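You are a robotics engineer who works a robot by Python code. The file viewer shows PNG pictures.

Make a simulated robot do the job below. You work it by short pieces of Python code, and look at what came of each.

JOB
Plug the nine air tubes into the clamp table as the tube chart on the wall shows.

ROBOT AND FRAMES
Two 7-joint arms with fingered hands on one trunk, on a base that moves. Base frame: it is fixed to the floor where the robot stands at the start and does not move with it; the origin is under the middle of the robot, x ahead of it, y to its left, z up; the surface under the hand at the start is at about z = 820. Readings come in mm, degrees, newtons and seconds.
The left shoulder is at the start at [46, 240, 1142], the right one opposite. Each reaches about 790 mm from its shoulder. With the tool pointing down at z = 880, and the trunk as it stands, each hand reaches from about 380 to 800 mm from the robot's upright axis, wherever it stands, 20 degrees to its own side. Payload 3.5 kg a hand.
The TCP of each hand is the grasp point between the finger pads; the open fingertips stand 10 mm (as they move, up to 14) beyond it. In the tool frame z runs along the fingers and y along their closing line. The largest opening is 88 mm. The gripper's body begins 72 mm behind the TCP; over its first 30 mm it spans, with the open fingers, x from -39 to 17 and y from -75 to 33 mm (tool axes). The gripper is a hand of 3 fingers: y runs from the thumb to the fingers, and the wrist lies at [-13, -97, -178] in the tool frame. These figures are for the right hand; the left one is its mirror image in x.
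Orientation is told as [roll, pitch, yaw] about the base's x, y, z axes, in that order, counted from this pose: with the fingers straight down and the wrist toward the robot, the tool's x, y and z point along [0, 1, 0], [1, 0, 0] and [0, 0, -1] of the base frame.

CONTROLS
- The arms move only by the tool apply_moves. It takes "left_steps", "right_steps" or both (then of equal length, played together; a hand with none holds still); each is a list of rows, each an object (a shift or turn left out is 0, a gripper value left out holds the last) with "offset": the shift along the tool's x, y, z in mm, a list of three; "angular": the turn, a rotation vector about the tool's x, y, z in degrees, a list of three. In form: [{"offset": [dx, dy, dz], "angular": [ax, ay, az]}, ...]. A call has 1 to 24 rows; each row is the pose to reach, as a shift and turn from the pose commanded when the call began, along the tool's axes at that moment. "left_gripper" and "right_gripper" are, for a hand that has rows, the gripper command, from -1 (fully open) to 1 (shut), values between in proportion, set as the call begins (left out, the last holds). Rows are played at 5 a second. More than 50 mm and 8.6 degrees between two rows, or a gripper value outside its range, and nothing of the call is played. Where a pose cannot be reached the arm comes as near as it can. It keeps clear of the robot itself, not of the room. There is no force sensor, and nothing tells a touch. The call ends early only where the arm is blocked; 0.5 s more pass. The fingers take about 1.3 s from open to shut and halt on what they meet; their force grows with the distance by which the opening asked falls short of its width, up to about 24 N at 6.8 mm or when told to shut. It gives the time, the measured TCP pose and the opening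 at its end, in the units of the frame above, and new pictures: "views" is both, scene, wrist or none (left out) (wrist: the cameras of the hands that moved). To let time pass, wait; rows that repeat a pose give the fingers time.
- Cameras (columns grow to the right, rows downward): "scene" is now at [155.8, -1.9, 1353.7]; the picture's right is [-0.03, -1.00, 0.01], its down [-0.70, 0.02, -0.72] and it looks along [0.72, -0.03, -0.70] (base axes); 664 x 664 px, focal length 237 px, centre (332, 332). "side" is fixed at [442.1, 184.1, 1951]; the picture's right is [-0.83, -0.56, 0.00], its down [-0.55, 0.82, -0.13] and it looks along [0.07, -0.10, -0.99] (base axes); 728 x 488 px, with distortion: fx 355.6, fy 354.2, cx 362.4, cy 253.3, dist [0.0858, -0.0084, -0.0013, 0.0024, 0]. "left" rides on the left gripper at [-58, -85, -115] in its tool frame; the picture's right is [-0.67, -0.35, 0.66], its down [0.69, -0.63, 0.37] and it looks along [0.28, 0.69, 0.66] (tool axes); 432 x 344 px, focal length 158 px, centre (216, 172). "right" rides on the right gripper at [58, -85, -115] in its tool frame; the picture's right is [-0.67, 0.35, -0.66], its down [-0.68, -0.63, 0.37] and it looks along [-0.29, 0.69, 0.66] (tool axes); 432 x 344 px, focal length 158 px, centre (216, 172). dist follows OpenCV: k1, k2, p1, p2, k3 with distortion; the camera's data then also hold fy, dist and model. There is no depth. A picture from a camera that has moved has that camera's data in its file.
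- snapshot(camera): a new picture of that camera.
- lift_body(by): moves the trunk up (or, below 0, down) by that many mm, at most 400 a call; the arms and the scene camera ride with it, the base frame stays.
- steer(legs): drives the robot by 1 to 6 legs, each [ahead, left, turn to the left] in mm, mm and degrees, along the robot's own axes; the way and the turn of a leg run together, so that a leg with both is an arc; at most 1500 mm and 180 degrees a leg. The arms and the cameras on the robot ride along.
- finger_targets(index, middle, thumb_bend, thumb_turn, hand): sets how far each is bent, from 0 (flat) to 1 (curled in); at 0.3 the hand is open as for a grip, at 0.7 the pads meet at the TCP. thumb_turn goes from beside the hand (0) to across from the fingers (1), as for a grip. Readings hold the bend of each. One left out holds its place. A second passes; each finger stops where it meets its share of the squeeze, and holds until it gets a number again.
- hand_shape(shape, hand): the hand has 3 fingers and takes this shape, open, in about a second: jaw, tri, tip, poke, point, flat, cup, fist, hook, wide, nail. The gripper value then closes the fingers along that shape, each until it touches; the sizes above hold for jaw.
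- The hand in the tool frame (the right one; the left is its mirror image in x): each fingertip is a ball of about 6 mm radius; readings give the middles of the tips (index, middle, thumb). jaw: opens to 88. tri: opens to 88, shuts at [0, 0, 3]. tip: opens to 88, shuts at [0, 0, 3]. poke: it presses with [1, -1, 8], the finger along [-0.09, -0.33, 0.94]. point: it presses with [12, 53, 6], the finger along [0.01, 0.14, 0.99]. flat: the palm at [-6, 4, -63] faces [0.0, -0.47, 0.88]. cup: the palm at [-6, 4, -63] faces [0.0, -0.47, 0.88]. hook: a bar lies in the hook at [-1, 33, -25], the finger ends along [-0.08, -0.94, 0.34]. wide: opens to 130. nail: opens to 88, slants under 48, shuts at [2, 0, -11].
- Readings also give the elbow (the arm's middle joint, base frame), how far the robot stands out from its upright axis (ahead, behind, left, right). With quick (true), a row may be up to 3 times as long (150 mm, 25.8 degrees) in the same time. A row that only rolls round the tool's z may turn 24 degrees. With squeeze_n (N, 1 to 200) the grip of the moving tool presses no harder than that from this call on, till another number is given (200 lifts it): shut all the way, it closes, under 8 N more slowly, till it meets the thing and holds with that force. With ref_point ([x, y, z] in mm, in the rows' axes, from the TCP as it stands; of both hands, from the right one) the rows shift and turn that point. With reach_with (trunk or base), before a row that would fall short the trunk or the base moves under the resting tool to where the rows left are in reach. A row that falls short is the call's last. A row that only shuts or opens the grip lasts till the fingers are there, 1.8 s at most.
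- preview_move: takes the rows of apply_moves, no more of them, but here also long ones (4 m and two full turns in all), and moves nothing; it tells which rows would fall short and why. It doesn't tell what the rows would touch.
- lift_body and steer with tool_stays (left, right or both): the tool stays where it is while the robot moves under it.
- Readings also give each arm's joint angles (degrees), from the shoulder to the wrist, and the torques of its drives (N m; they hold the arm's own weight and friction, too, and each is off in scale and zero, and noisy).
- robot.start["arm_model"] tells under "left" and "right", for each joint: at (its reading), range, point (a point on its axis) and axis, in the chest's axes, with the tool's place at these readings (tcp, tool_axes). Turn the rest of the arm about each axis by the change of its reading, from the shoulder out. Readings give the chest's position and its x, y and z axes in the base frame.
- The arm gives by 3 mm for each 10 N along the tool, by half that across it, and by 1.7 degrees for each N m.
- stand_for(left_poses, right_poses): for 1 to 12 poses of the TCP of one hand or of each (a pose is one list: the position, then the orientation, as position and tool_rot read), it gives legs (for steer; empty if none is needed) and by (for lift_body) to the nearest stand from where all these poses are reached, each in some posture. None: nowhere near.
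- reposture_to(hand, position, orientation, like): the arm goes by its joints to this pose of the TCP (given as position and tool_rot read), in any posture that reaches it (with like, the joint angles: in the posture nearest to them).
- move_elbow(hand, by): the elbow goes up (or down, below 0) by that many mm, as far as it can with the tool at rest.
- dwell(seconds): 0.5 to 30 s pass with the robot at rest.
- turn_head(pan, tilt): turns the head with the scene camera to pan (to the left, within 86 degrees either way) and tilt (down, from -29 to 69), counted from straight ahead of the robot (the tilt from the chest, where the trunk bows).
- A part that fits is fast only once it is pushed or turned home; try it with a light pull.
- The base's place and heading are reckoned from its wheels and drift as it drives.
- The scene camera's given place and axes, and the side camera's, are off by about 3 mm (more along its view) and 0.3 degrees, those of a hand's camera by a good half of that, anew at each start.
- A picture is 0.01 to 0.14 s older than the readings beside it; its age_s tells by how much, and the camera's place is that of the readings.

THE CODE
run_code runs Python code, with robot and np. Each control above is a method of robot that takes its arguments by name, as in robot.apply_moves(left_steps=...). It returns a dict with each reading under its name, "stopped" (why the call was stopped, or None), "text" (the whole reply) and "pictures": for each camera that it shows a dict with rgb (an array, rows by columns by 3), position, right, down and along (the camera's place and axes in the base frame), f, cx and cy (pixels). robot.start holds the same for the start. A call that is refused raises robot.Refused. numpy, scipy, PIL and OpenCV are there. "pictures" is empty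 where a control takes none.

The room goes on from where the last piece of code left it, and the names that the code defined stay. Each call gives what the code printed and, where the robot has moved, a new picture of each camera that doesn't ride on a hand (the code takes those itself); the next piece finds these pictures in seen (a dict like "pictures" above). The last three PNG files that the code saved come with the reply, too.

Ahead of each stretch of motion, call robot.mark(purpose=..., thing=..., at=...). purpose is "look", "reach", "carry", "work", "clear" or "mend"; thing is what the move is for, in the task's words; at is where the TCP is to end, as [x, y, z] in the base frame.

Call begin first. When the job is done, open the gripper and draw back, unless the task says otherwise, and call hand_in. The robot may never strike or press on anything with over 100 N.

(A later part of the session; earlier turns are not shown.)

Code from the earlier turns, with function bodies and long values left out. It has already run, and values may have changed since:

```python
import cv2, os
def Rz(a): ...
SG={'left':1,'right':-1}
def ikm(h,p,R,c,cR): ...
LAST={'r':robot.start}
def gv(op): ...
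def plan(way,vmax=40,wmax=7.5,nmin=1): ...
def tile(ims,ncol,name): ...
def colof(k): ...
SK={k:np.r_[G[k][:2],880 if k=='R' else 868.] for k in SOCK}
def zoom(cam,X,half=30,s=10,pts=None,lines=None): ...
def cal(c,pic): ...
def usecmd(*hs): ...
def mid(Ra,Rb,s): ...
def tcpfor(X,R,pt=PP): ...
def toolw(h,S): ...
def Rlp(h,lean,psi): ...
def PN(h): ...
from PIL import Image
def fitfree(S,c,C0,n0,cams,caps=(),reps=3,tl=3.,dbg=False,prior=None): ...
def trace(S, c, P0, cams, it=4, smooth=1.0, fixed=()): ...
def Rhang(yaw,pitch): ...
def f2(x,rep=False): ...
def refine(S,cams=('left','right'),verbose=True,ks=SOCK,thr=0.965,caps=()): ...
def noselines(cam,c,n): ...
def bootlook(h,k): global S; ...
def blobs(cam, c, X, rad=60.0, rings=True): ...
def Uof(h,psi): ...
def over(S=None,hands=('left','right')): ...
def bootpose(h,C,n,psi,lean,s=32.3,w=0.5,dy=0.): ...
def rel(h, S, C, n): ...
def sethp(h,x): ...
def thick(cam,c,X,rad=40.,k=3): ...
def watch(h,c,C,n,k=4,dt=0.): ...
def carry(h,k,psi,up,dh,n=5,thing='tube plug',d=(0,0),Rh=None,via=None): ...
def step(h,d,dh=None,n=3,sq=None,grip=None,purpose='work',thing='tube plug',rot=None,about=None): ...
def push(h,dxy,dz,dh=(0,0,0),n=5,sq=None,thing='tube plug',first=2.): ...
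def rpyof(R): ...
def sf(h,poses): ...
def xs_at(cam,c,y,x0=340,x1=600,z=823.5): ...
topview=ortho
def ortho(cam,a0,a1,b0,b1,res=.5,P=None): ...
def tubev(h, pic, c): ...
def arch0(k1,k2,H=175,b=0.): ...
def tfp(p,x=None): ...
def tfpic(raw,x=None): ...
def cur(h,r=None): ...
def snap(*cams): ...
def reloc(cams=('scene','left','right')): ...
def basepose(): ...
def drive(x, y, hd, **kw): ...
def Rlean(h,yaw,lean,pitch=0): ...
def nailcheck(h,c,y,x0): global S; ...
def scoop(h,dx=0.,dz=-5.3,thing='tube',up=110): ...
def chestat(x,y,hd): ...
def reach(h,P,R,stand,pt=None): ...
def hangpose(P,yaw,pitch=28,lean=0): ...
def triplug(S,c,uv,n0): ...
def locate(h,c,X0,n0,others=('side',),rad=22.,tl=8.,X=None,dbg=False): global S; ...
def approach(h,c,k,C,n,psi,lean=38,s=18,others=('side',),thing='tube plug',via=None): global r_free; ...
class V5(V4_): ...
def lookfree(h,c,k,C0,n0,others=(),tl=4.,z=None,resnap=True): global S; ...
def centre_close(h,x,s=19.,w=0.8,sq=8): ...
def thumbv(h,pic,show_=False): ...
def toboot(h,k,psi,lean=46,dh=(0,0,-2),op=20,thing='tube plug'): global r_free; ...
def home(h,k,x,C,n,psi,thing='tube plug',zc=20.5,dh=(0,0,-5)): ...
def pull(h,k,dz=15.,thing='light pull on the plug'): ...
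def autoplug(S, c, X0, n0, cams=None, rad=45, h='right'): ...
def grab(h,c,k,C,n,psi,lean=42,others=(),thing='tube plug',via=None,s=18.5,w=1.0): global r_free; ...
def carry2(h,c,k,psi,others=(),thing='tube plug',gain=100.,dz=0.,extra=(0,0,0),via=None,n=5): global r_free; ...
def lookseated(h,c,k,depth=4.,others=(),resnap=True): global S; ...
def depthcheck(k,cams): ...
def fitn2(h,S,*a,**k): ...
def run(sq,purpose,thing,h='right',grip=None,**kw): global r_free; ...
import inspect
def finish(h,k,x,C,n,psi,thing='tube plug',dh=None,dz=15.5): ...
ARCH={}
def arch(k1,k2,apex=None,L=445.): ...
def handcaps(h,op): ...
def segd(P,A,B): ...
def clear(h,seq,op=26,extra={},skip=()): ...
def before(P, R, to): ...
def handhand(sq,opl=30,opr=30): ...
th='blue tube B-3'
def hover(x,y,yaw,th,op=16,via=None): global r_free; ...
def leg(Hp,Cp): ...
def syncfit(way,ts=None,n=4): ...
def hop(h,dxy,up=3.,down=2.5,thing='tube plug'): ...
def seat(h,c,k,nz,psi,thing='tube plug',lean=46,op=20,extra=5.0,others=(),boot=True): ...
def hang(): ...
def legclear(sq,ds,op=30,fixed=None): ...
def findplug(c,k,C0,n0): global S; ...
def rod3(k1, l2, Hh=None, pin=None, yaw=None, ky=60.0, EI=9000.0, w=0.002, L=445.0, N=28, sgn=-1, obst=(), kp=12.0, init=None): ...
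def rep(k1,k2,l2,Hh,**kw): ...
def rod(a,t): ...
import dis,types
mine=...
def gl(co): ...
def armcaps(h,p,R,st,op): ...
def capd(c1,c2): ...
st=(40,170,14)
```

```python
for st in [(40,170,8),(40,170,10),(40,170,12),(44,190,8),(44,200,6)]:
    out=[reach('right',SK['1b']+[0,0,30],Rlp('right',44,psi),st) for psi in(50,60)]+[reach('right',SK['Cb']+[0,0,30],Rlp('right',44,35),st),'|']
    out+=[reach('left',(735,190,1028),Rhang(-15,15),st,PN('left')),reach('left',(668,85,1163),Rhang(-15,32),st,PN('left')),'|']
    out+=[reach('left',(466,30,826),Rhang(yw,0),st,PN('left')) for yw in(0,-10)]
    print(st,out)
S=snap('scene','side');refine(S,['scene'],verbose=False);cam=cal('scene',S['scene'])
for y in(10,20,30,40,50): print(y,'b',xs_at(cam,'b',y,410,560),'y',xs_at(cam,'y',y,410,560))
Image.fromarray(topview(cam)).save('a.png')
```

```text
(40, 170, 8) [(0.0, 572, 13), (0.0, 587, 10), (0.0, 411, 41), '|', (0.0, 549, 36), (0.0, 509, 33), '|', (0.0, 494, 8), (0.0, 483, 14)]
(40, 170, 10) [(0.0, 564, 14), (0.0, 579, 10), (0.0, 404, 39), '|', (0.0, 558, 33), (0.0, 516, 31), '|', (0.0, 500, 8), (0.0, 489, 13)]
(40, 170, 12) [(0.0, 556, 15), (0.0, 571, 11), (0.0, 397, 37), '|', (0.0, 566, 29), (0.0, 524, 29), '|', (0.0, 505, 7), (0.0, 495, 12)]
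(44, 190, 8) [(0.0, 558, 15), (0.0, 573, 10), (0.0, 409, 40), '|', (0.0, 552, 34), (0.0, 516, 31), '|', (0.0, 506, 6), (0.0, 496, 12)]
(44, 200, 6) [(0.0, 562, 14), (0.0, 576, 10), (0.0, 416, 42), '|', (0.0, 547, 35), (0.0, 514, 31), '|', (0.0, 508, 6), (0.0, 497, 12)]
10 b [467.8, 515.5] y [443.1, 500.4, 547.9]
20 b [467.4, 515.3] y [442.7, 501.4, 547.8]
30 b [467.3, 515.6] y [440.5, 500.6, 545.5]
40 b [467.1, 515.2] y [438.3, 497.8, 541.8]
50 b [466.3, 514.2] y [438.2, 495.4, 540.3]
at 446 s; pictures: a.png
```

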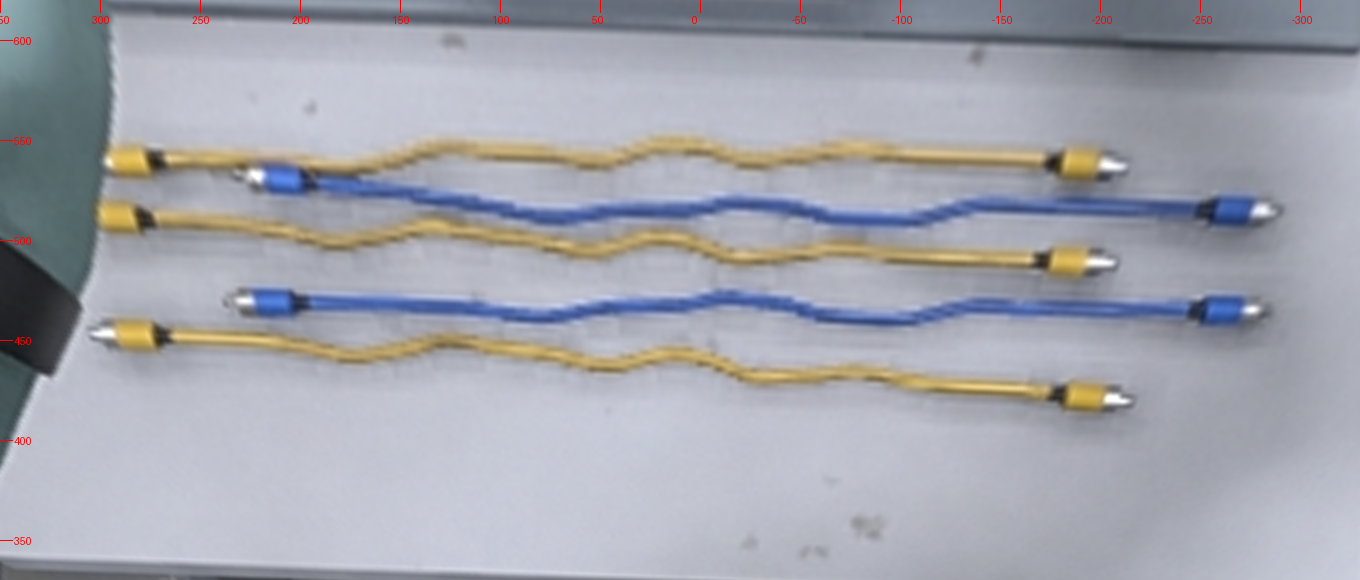

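```python
ARCH['Bb']=arch('Bb','3b');ST1=(42,175,10)
usecmd('left','right');pR,RR=cur('right');pL,RL=cur('left');U=Uof('right',35)
pw,Rw_=before((565,-150,975),Rlp('right',42,35),ST1)
Rp=Rhang(-8,0);pl,Rl_=before(np.array((467,31,900))-Rp@PN('left'),Rp,ST1)
way={'right':[(pR-28*U+[0,0,8],RR),(np.array([690,-265,940.]),mid(RR,Rw_,.3)),(np.array([610,-345,962.]),mid(RR,Rw_,.6)),(np.array([545,-395,972.]),mid(RR,Rw_,.85)),(pw,Rw_)],
     'left':[(pL-RL[:,2]*16+[0,0,6],RL),(pL+[-55,-5,45],mid(RL,Rl_,.1)),(np.array([590,-125,1080.]),mid(RL,Rl_,.4)),(np.array([495,-180,1000.]),mid(RL,Rl_,.78)),(pl,Rl_)]}
sq=syncfit(way,[0,.1,.27,.5,.75,1],11)
sq={'right':[(pR+[0,0,-1],RR)]*2+sq['right'],'left':[(pL,RL)]*2+sq['left']}
clear('right',sq['right']);clear('left',sq['left'],36);print(pw,pl,len(sq['left']))
if handhand(sq)>25: r=run(sq,'clear',th,grip={'right':gv(26),'left':gv(36)},squeeze_n=200)
```

```text
right clearance (mm,row,part) {'R': (171.8, 0.3, 0), 'Ab': (194.4, 1, 9), 'Ay': (195.2, 1, 9), 'Bb': (9.3, 0.7, 0)}
left clearance (mm,row,part) {'R': (97.0, 0.3, 2), 'Ab': (151.1, 0.3, 0), 'Ay': (153.2, 0.3, 7), 'Bb': (12.9, 3.7, 2)}
[ 500.  -413.9  975. ] [ 437.5 -217.1  888.8] 15
hand-hand (37.7, 0, 9, 8)
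t 451.5 stopped None chest [58.4, -3.9, 1142.3]
left [437.0, -216.4, 889.0] [-0.3, 0.1, -18.1] open 37.0 tips [[0.0, 23.9, -11.4], [7.2, -3.0, -39.4], [-1.3, -25.0, -11.3]] elb [391.6, 100.6, 1147.9] q [103.7, 0.6, -88.7, 85.4, 79.0, -89.7, 124.7]
right [498.7, -413.1, 974.7] [47.4, -0.1, -44.9] open 23.9 tips [[0.2, 19.3, 3.3], [-7.5, -2.6, -39.4], [0.1, -20.7, 3.4]] elb [59.7, -525.2, 1047.3] q [-13.9, 69.8, 22.0, 126.4, 62.6, -56.1, 108.4]
left gap 48.9
at 451 s; pictures: scene, side
```

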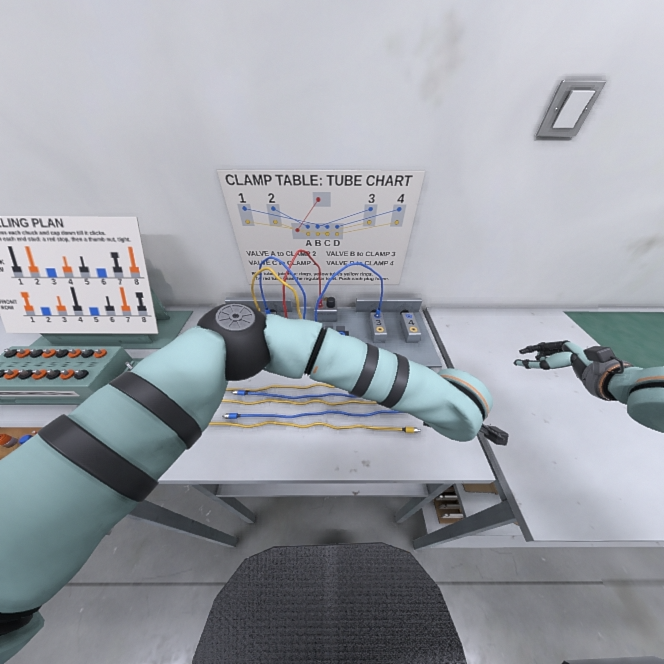

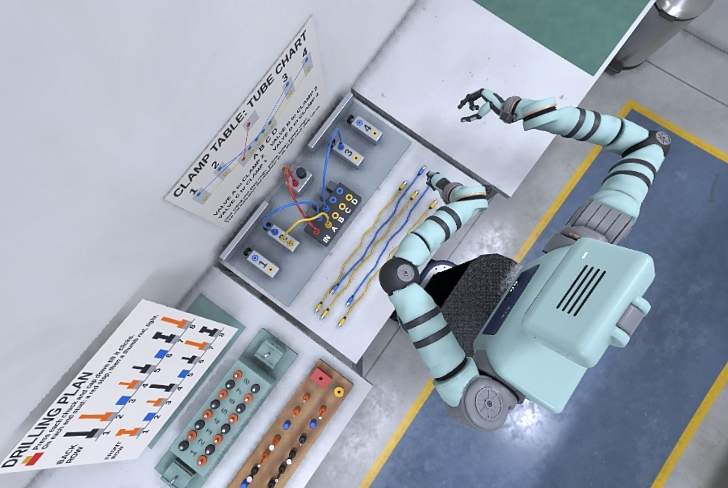

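```python
th='blue tube C-1'
robot.mark(purpose='reach',thing=th,at=[467.,31.,889.])
r=drive(*ST1);reloc();print(basepose(),cur('left')[0],cur('right')[0])
S=over();refine(S,['left','right','scene'],verbose=False);cam=cal('left',S['left'])
for y in(50,40,31,20,10): print(y,'b',xs_at(cam,'b',y,410,560),'y',xs_at(cam,'y',y,410,560))
```

```text
None 453.6 [39.9, 174.7, 9.8]
TF [ 1.1 -0.8  0.1] {'scene': 9, 'left': 13, 'right': 28} rms px 0.51
(array([ 40.6, 172.4]), np.float64(9.924030524932597)) [469.9  33.9 889.6] [ 565.9 -148.3  975.7]
50 b [466.3, 514.5] y [437.7, 495.5, 540.1]
40 b [467.2, 515.3] y [438.0, 497.8, 542.1]
31 b [467.4, 515.7] y [440.1, 500.4, 545.2]
20 b [467.5, 515.5] y [442.7, 501.6, 548.0]
10 b [467.9, 515.7] y [443.1, 500.3, 548.4]
at 454 s; pictures: scene, side, b.png
```

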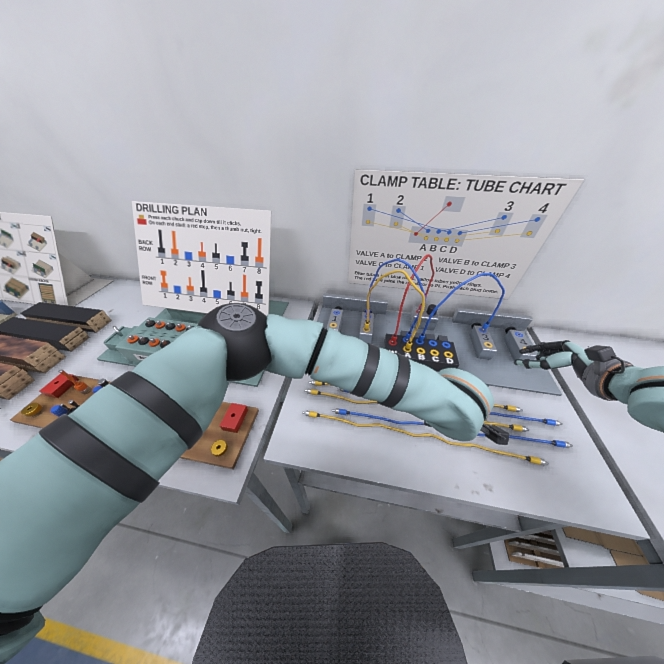

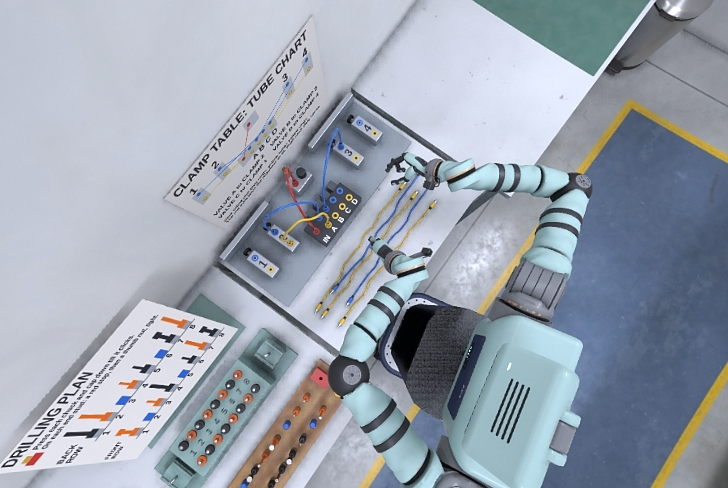

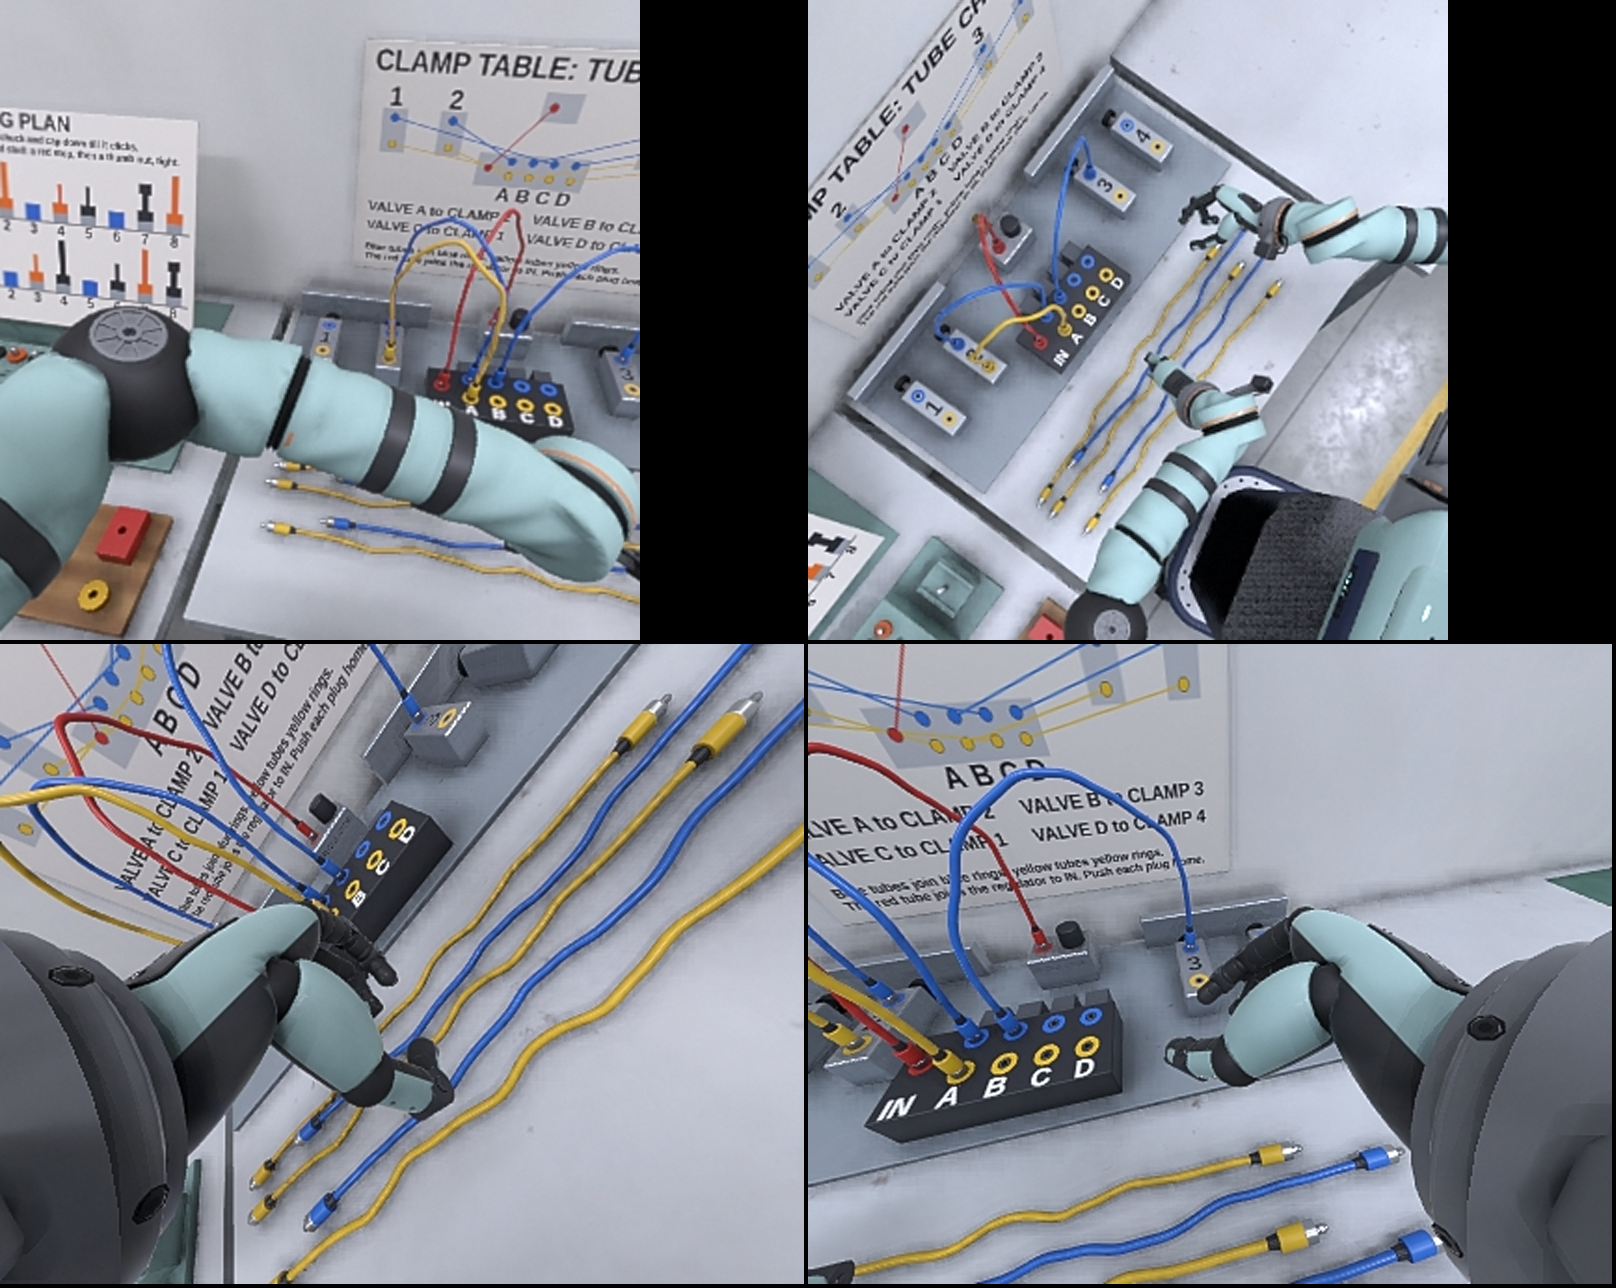

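```python
def depth2(k,cams):
    def pr(Cc,m): return np.r_[(Cc-SK[k])[:2]*4,m[:2]*120]
    C_,n_,ims=fitfree(S,colof(k),SK[k]+[0,0,18.],[0,0,-1.],cams,tl=3,prior=pr);return round(float((C_-SK[k])[2]),1),[cv2.resize(i,(200,200)) for i in ims]
import io,contextlib
ims=[];res={}
for k,cams in(('Bb',['right']),('3b',['right']),('3b',['scene']),('3b',['left']),('Ab',['right']),('Ay',['right']),('2y',['scene']),('IN',['scene']),('R',['right'])):
    with contextlib.redirect_stdout(io.StringIO()): d_,i_=depth2(k,cams)
    print(k,cams,d_);ims+=i_
tile(ims,5,'a.png')
for key,c_,cams in(('Bb','b',['scene','side','right']),('Ay','y',['scene','side','left'])):
    P,seen_=trace(S,c_,ARCH[key][4:-4:2],cams,fixed=(0,-1));print(key,P[::3].round(0).tolist())
    ARCH[key]=np.vstack([ARCH[key][:4],P,ARCH[key][-4:]])
```

```text
Bb ['right'] 16.8
3b ['right'] 18.6
3b ['scene'] 20.8
3b ['left'] 18.3
Ab ['right'] 16.5
Ay ['right'] 16.8
2y ['scene'] 18.2
IN ['scene'] 18.3
R ['right'] 18.2
Bb [[687.0, 18.0, 905.0], [687.0, 16.0, 952.0], [692.0, 8.0, 988.0], [697.0, -8.0, 1016.0], [702.0, -22.0, 1041.0], [711.0, -44.0, 1059.0], [721.0, -71.0, 1071.0], [733.0, -100.0, 1066.0], [746.0, -127.0, 1045.0], [756.0, -152.0, 1021.0], [763.0, -168.0, 995.0], [765.0, -174.0, 956.0], [764.0, -174.0, 905.0]]
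Ay [[652.0, 55.0, 905.0], [648.0, 53.0, 954.0], [645.0, 55.0, 994.0], [645.0, 56.0, 1027.0], [649.0, 65.0, 1051.0], [659.0, 86.0, 1068.0], [673.0, 109.0, 1081.0], [683.0, 132.0, 1080.0], [691.0, 152.0, 1063.0], [699.0, 167.0, 1034.0], [709.0, 175.0, 998.0], [715.0, 175.0, 960.0], [717.0, 171.0, 919.0]]
at 454 s; pictures: a.png
```

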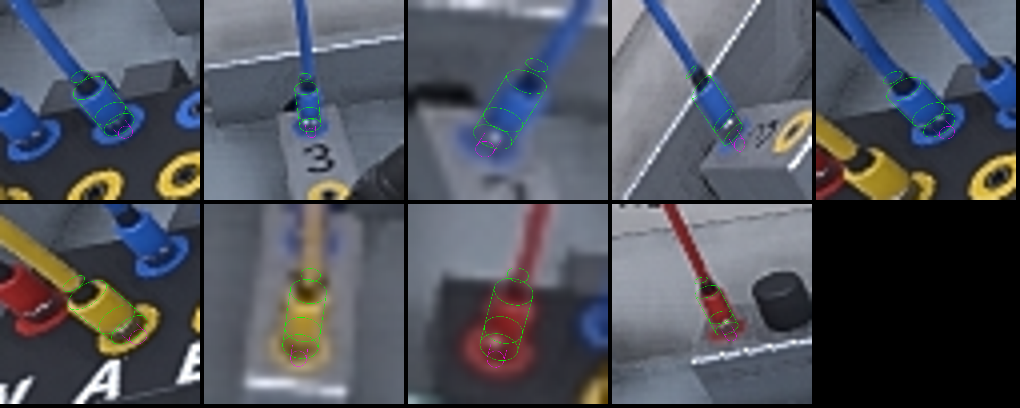

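```python
r=hover(467.6,31,-8,th)
if r: nailcheck('left','b',31,467.4)
```

```text
t 454.8 stopped None chest [57.5, 175.7, 1142.9]
left [467.9, 35.3, 821.0] [0.0, 0.0, -8.0] open 15.7 tips [[-2.3, 8.3, -12.3], [7.6, -3.4, -40.6], [-2.0, -11.1, -12.6]] elb [355.3, 335.3, 1093.1] q [93.6, -3.8, -92.0, 79.2, 68.5, -86.6, 122.6]
right [564.5, -147.5, 975.7] [47.8, 0.2, -34.5] open 23.9 tips [[0.2, 19.3, 3.3], [-7.5, -2.6, -39.4], [0.1, -20.7, 3.4]] elb [151.3, -340.3, 1050.5] q [-13.9, 69.8, 22.0, 126.2, 62.9, -56.0, 108.4]
left gap 19.4
tips [475.5  31.1 832.8] [456.3  34.2 833.2] track [-1.2  2.3  0.2]
31 b [468.6] y [440.4]
24 b [468.1, 511.9] y [442.3, 502.0]
17 b [468.0, 512.0] y [443.4, 501.9]
9 b [468.4, 511.9] y [443.2, 500.8]
at 455 s; pictures: scene, side, a.png
```

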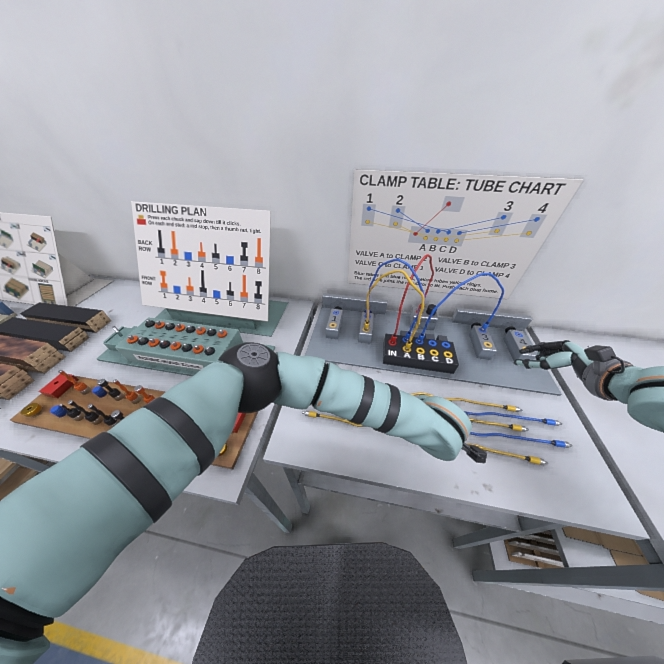

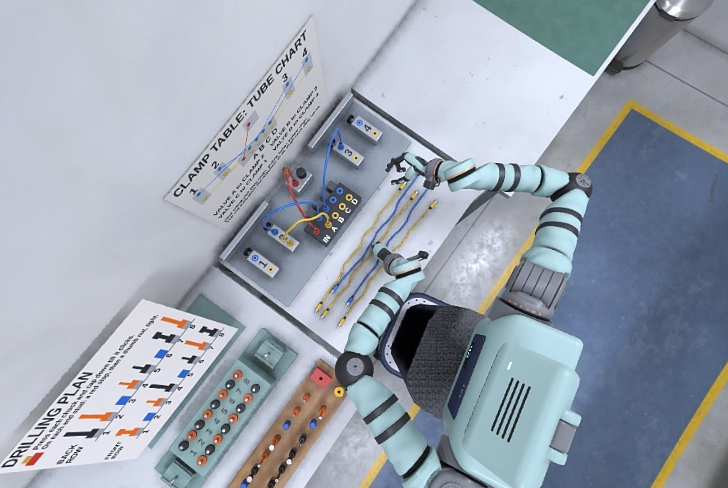

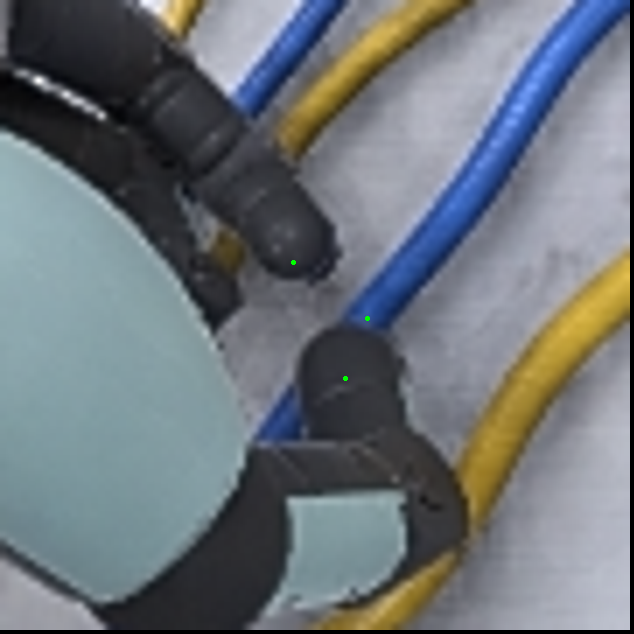

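```python
r=scoop('left',dx=1.8,dz=-5.5,thing=th,up=38)
S=snap('left');cam=cal('left',S['left']);p,R=toolw('left',S);tile([zoom(cam,p+R@PN('left'),60,5)],1,'a.png')
```

```text
t 455.5 None pos [467.1, 33.6, 814.9] cmd [470.6  32.3 814.8] F [-0.9 -0.5  2.9] gap 28.7 [[-1.9, 13.3, -10.1], [7.1, -2.3, -40.1], [-2.6, -15.4, -10.7]]
t 456.8 None pos [467.6, 33.8, 815.2] cmd [470.6  32.3 814.8] F [-0.6  0.   3.4] gap 15.3 [[-2.4, 5.1, -10.3], [7.1, -2.3, -40.1], [-2.4, -10.1, -11.7]]
0.1 [[-2.8, 4.1, -9.6], [5.9, -2.1, -47.9], [-2.4, -10.1, -11.7]] 14.4 [363.7, 337.9, 1107.0]
at 460 s; pictures: scene, side, a.png
```

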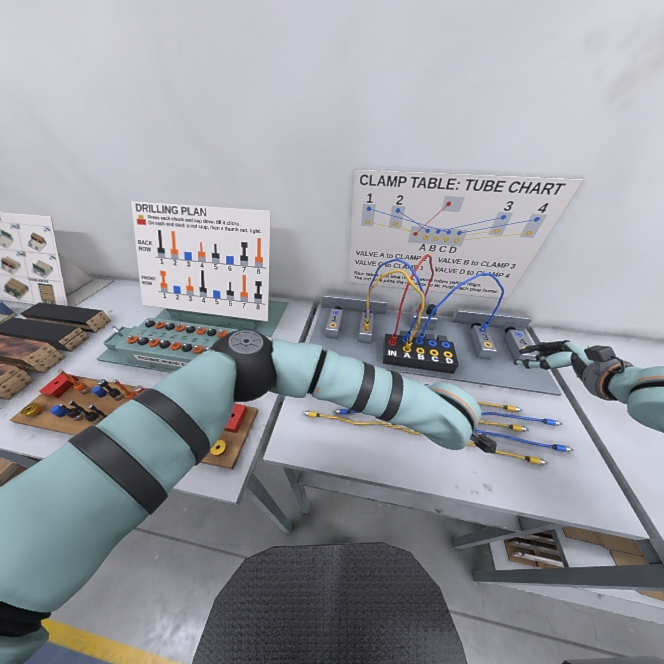

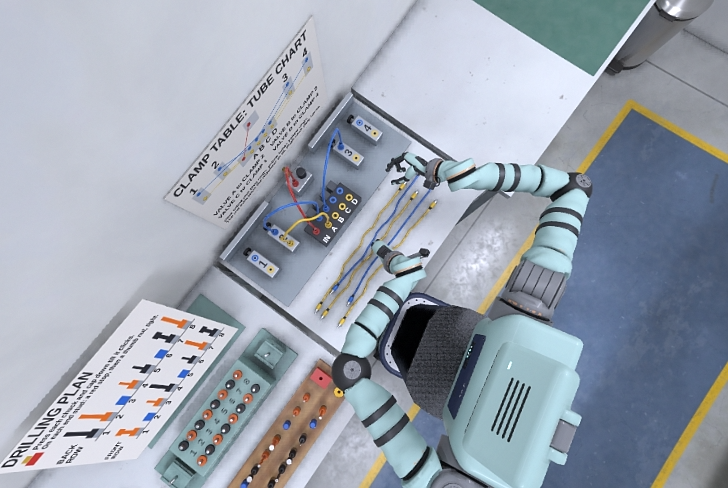

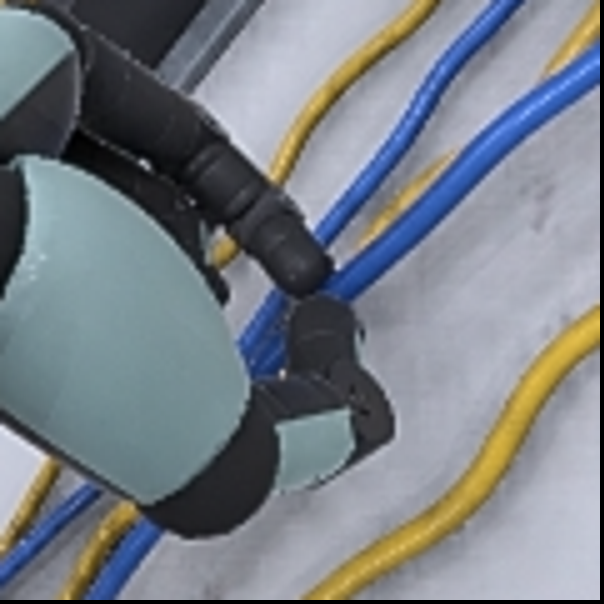

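```python
usecmd('left','right')
H=np.array((585,78,1172.))
way={'left':[hangpose((468,30,980),-8,8),hangpose((470,32,1110),-7,20),hangpose((510,48,1165),-6,28),hangpose(H,-5,30)]}
sq=plan(way,vmax=32);print(len(sq['left']));handhand(sq,4,26)
r=run(sq,'carry',th,h='left')
```

```text
14
hand-hand (122.4, 4, 9, 9)
t 463.8 stopped None chest [56.6, 176.1, 1143.8]
left [588.7, 81.5, 1162.7] [0.2, -29.8, -5.1] open 0.1 tips [[-2.8, 4.1, -9.6], [5.9, -2.1, -47.9], [-2.4, -10.1, -11.7]] elb [359.4, 392.4, 1256.1] q [117.8, 16.4, -72.1, 85.4, 70.9, -97.0, 114.1]
right [564.5, -147.5, 975.6] [47.8, 0.2, -34.5] open 23.9 tips [[0.2, 19.3, 3.3], [-7.5, -2.6, -39.4], [0.1, -20.7, 3.4]] elb [151.3, -340.3, 1050.5] q [-13.9, 69.8, 22.0, 126.2, 62.9, -55.9, 108.3]
left gap 14.4
at 464 s; pictures: scene, side
```

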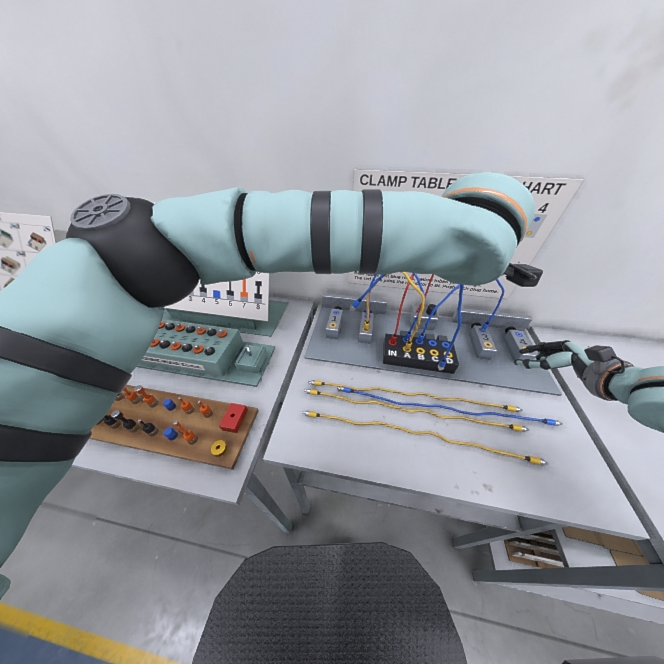

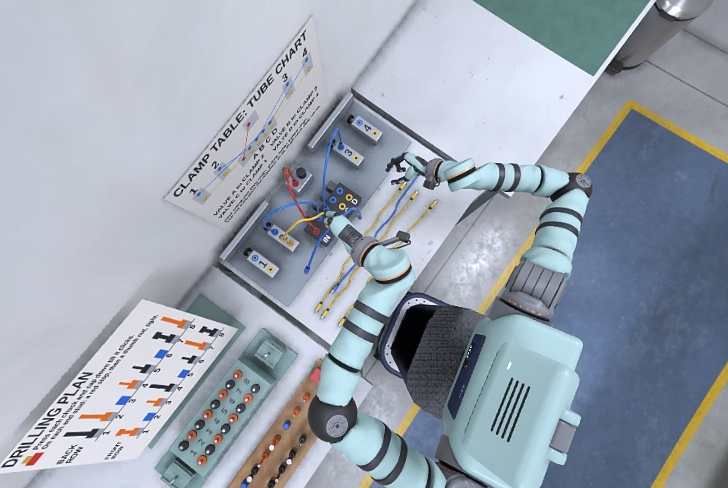

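```python
S=over();refine(S,['left','right','scene'],verbose=False);H=hang()
C,n=autoplug(S,'b',H+[5,-100,-258],[0,-.13,-1],rad=55);i1=np.array(Image.open('a.png'))
C2,n2=autoplug(S,'b',H+[20,125,-120],[0,.5,-1],rad=55);i2=np.array(Image.open('a.png'));tile([i1,i2],1,'a.png')
print(H,None if C is None else C-H,None if C2 is None else C2-H)
```

```text
tri [575.7 -21.6 911.4] [1.6 0.8 1.3] ['scene', 'side', 'right']
centre [575.16 -20.78 914.39] dir [ 0.03 -0.1  -0.99] nose [575.88 -23.6  886.95] sd [0.04 0.04 0.06 0.14 0.12] rms 0.052 ['scene', 'side', 'right']
tri [ 599.1  206.6 1047.8] [2.  1.7 1.8] ['scene', 'side', 'left']
centre [ 598.89  203.65 1051.94] dir [ 0.07  0.49 -0.87] nose [ 600.85  217.13 1027.93] sd [0.05 0.06 0.07 0.11 0.14] rms 0.055 ['scene', 'side', 'left']
[ 583.1   79.4 1171.9] [  -7.9 -100.2 -257.5] [  15.8  124.2 -120. ]
at 465 s; pictures: b.png, a.png
```

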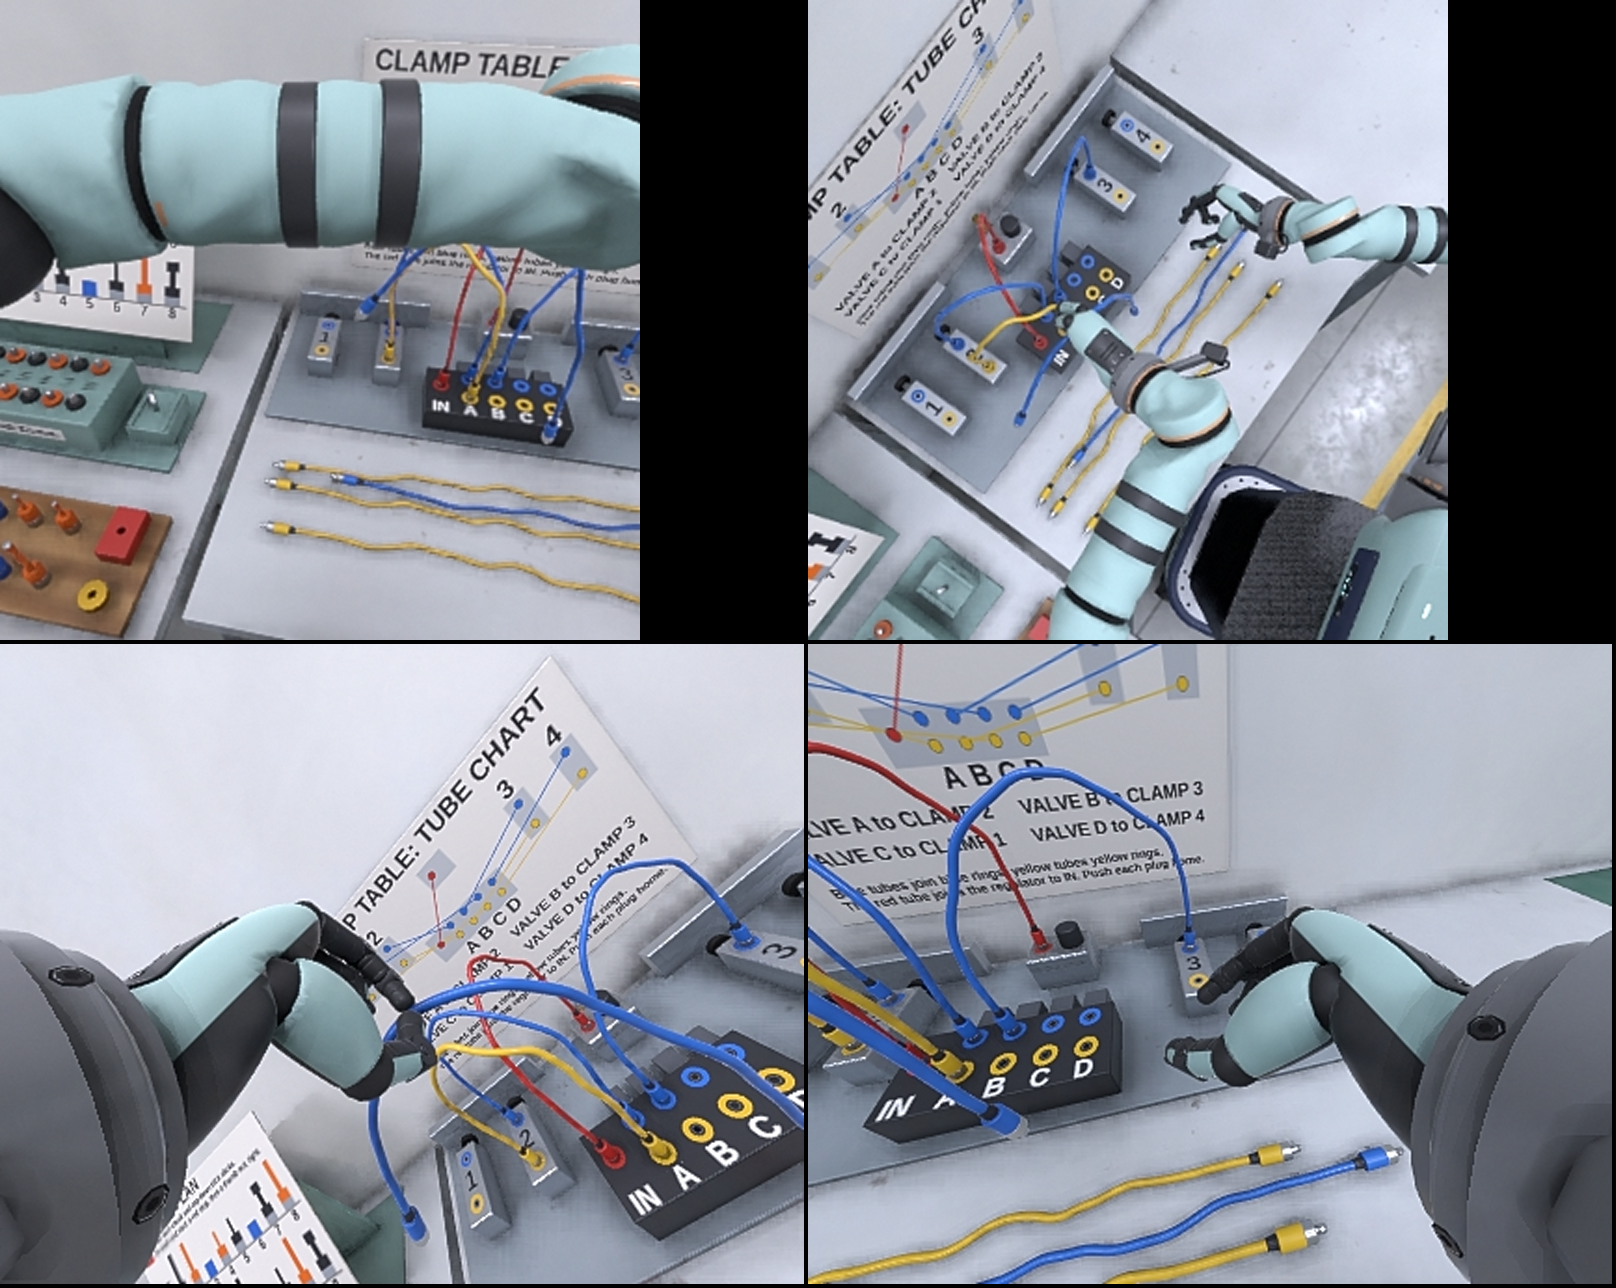

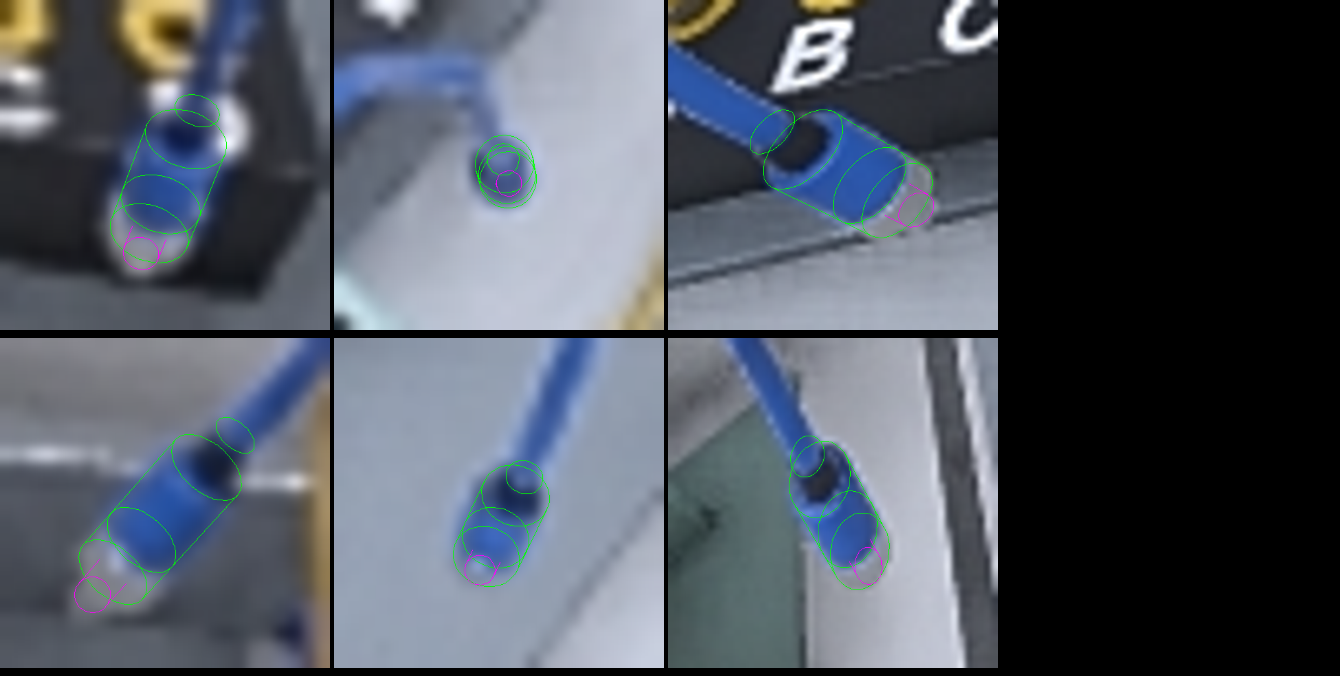

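```python
dR=C-H;nR=n.copy();dL=C2-H;nL=n2.copy()
usecmd('left','right');pR,RR=cur('right');H=hang()
yaw=4;Q=Rz(yaw+5);C0=SK['Cb']+[-3,-8,39];n0=Q@nR;H1=C0-Q@dR;print(H1,reach('left',H1,Rhang(yaw,30),ST1,PN('left')))
pg,Rg,W=bootpose('right',C0,n0,35,42,s=18,w=36)
way={'left':[hangpose(H+(H1-H)*.6+[0,0,3],1,30),hangpose(H1,yaw,30)],'right':[(pR+(pg-pR)*[.42,.4,.5],mid(RR,Rg,.5)),(pg,Rg)]}
sq=syncfit(way,[0,.5,1],9);clear('right',sq['right'],34);handhand(sq,4,30);legclear(sq,[dR],34)
print('leg to arches',{k:round(float(min(np.linalg.norm(P-q,axis=1).min() for d in(dR,dL) for q in leg(H1,H1+Q@d)))) for k,P in ARCH.items()})
tp=th+', plug for valve C'
r=run(sq,'carry',tp,h='left',grip={'right':gv(34)})
```

```text
[ 676.9   75.  1165.3] (21.5, 589, 1)
right clearance (mm,row,part) {'R': (129.1, 9, 0), 'Ab': (96.6, 9, 0), 'Ay': (87.0, 9, 0), 'Bb': (63.4, 9, 0)}
hand-hand (146.2, 6, 9, 9)
leg clearance [[104, 97, 90, 82, 73, 63, 49, 37, 31]]
leg to arches {'R': 62, 'Ab': 77, 'Ay': 42, 'Bb': 15}
t 467.6 stopped None chest [58.4, 176.1, 1144.0]
left [681.5, 78.4, 1158.0] [0.3, -29.9, 3.6] open 0.1 tips [[-2.8, 4.1, -9.6], [5.9, -2.1, -47.9], [-2.4, -10.1, -11.7]] elb [352.9, 321.1, 1234.5] q [118.7, 2.3, -72.9, 50.4, 64.7, -84.6, 100.3]
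right [662.7, -55.0, 912.0] [44.7, -5.2, -35.1] open 31.9 tips [[0.5, 22.9, 3.3], [-7.5, -2.6, -39.4], [-0.7, -23.0, 3.6]] elb [265.8, -261.7, 960.7] q [19.1, 53.5, -9.4, 112.6, 39.3, -66.3, 113.6]
left gap 14.4
at 468 s; pictures: scene, side
```

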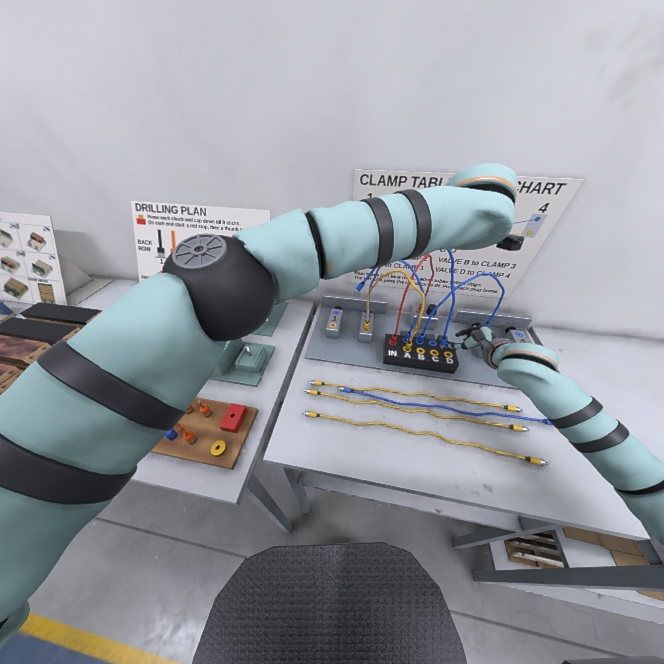

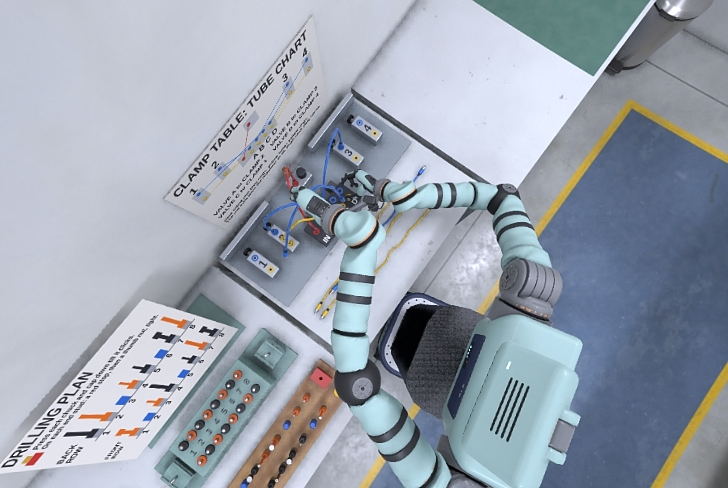

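```python
C,n=findplug('b','Cb',C0,n0)
```

```text
tri [679.6 -31.3 904.4] [1.5 2.8 3.1] ['scene', 'side', 'right']
centre [676.69 -28.76 908.84] dir [ 0.02 -0.12 -0.99] nose [677.11 -32.18 881.46] sd [0.11 0.02 0.12 0.08 0.19] rms 0.053 ['scene', 'side', 'right']
plug - socket [-11.  -11.5  40.1] from hanger [   0.6 -104.3 -258.4]
w,y,s,lean,yaw [28.  -5.2 16.  39.9 -0.4]
at 470 s; pictures: a.png
```

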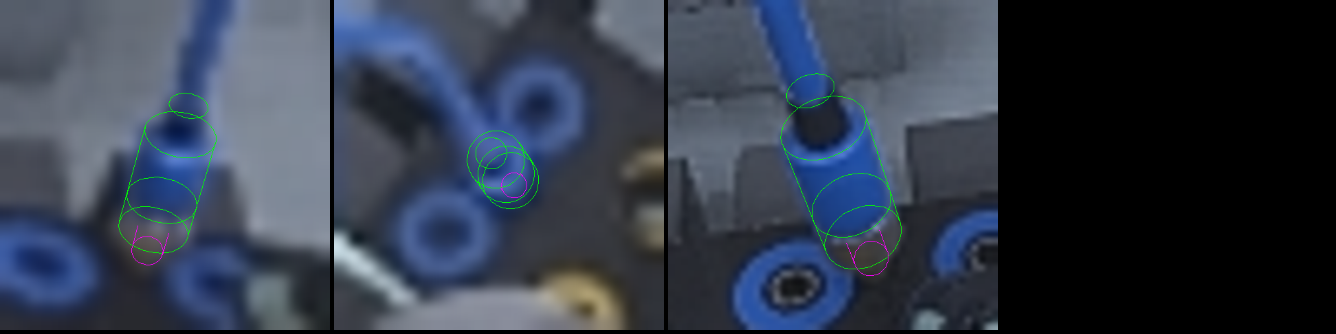

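```python
Cp=C.copy();C,n=findplug('b','Cb',C0,n0);print(C-Cp)
if np.linalg.norm(C-Cp)<1.5: C2,n2,x=grab('right','b','Cb',C,n,35,lean=42,others=('scene',),thing=tp,w=0.)
```

```text
tri [678.6 -30.9 906.1] [1.9 2.1 3.3] ['scene', 'side', 'right']
centre [676.47 -28.74 909.14] dir [ 0.02 -0.12 -0.99] nose [677.06 -32.1  881.75] sd [0.11 0.02 0.12 0.08 0.18] rms 0.053 ['scene', 'side', 'right']
plug - socket [-11.2 -11.5  40.4] from hanger [   0.3 -104.3 -258.1]
w,y,s,lean,yaw [27.9 -5.3 15.9 40.2 -0.2]
[-0.2  0.   0.3]
elbow [284.7, -244.6, 958.5]
centre [678.63 -28.43 909.17] dir [ 0.02 -0.12 -0.99] nose [679.17 -31.87 881.79] sd [0.05 0.02 0.04 0.07 0.18] rms 0.052 ['right', 'scene']
nose-socket [ -8.54 -14.6   13.04] top [ -9.25 -10.04  49.35] pinch [-11.01 -11.75  41.5 ] track [ 0.24 -0.4  -0.08]
w,y,s,lean,yaw [ 1.7  1.1 18.3 41.9 -0.1]
closed 472.1 7.2 19.2 [[1.1, 7.0, 3.6], [-6.5, -3.3, -41.5], [0.5, -12.2, 3.1]]
right rings ['Cb', 'By', 'Cy', 'Dy'] chart 18 e [-1.14  1.51  2.32  0.07 -0.11 -0.3 ] rms 0.06
scene rings ['1b', '1y', 'Cb', 'Db', 'By', 'Cy', 'Dy'] chart 0 e [-0.51  0.11  0.37  0.08 -0.   -0.12] rms 0.05
track [-0.03 -0.29  0.09] rot err [-0.14  0.01 -0.14] thumb v 213.24
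right w,y,s,lean,yaw [ 1.22 -2.9  18.06 43.86  1.81] sd [0.07 0.05 0.13 0.28 0.35] rms 0.069 ['scene'] | nose [678.53 -28.79 882.1 ] tilt [ 3.76 -6.63]
nose - socket [ -9.18 -11.52  13.35] top [-11.58  -7.29  49.63]
at 472 s; pictures: scene, side, a.png
```

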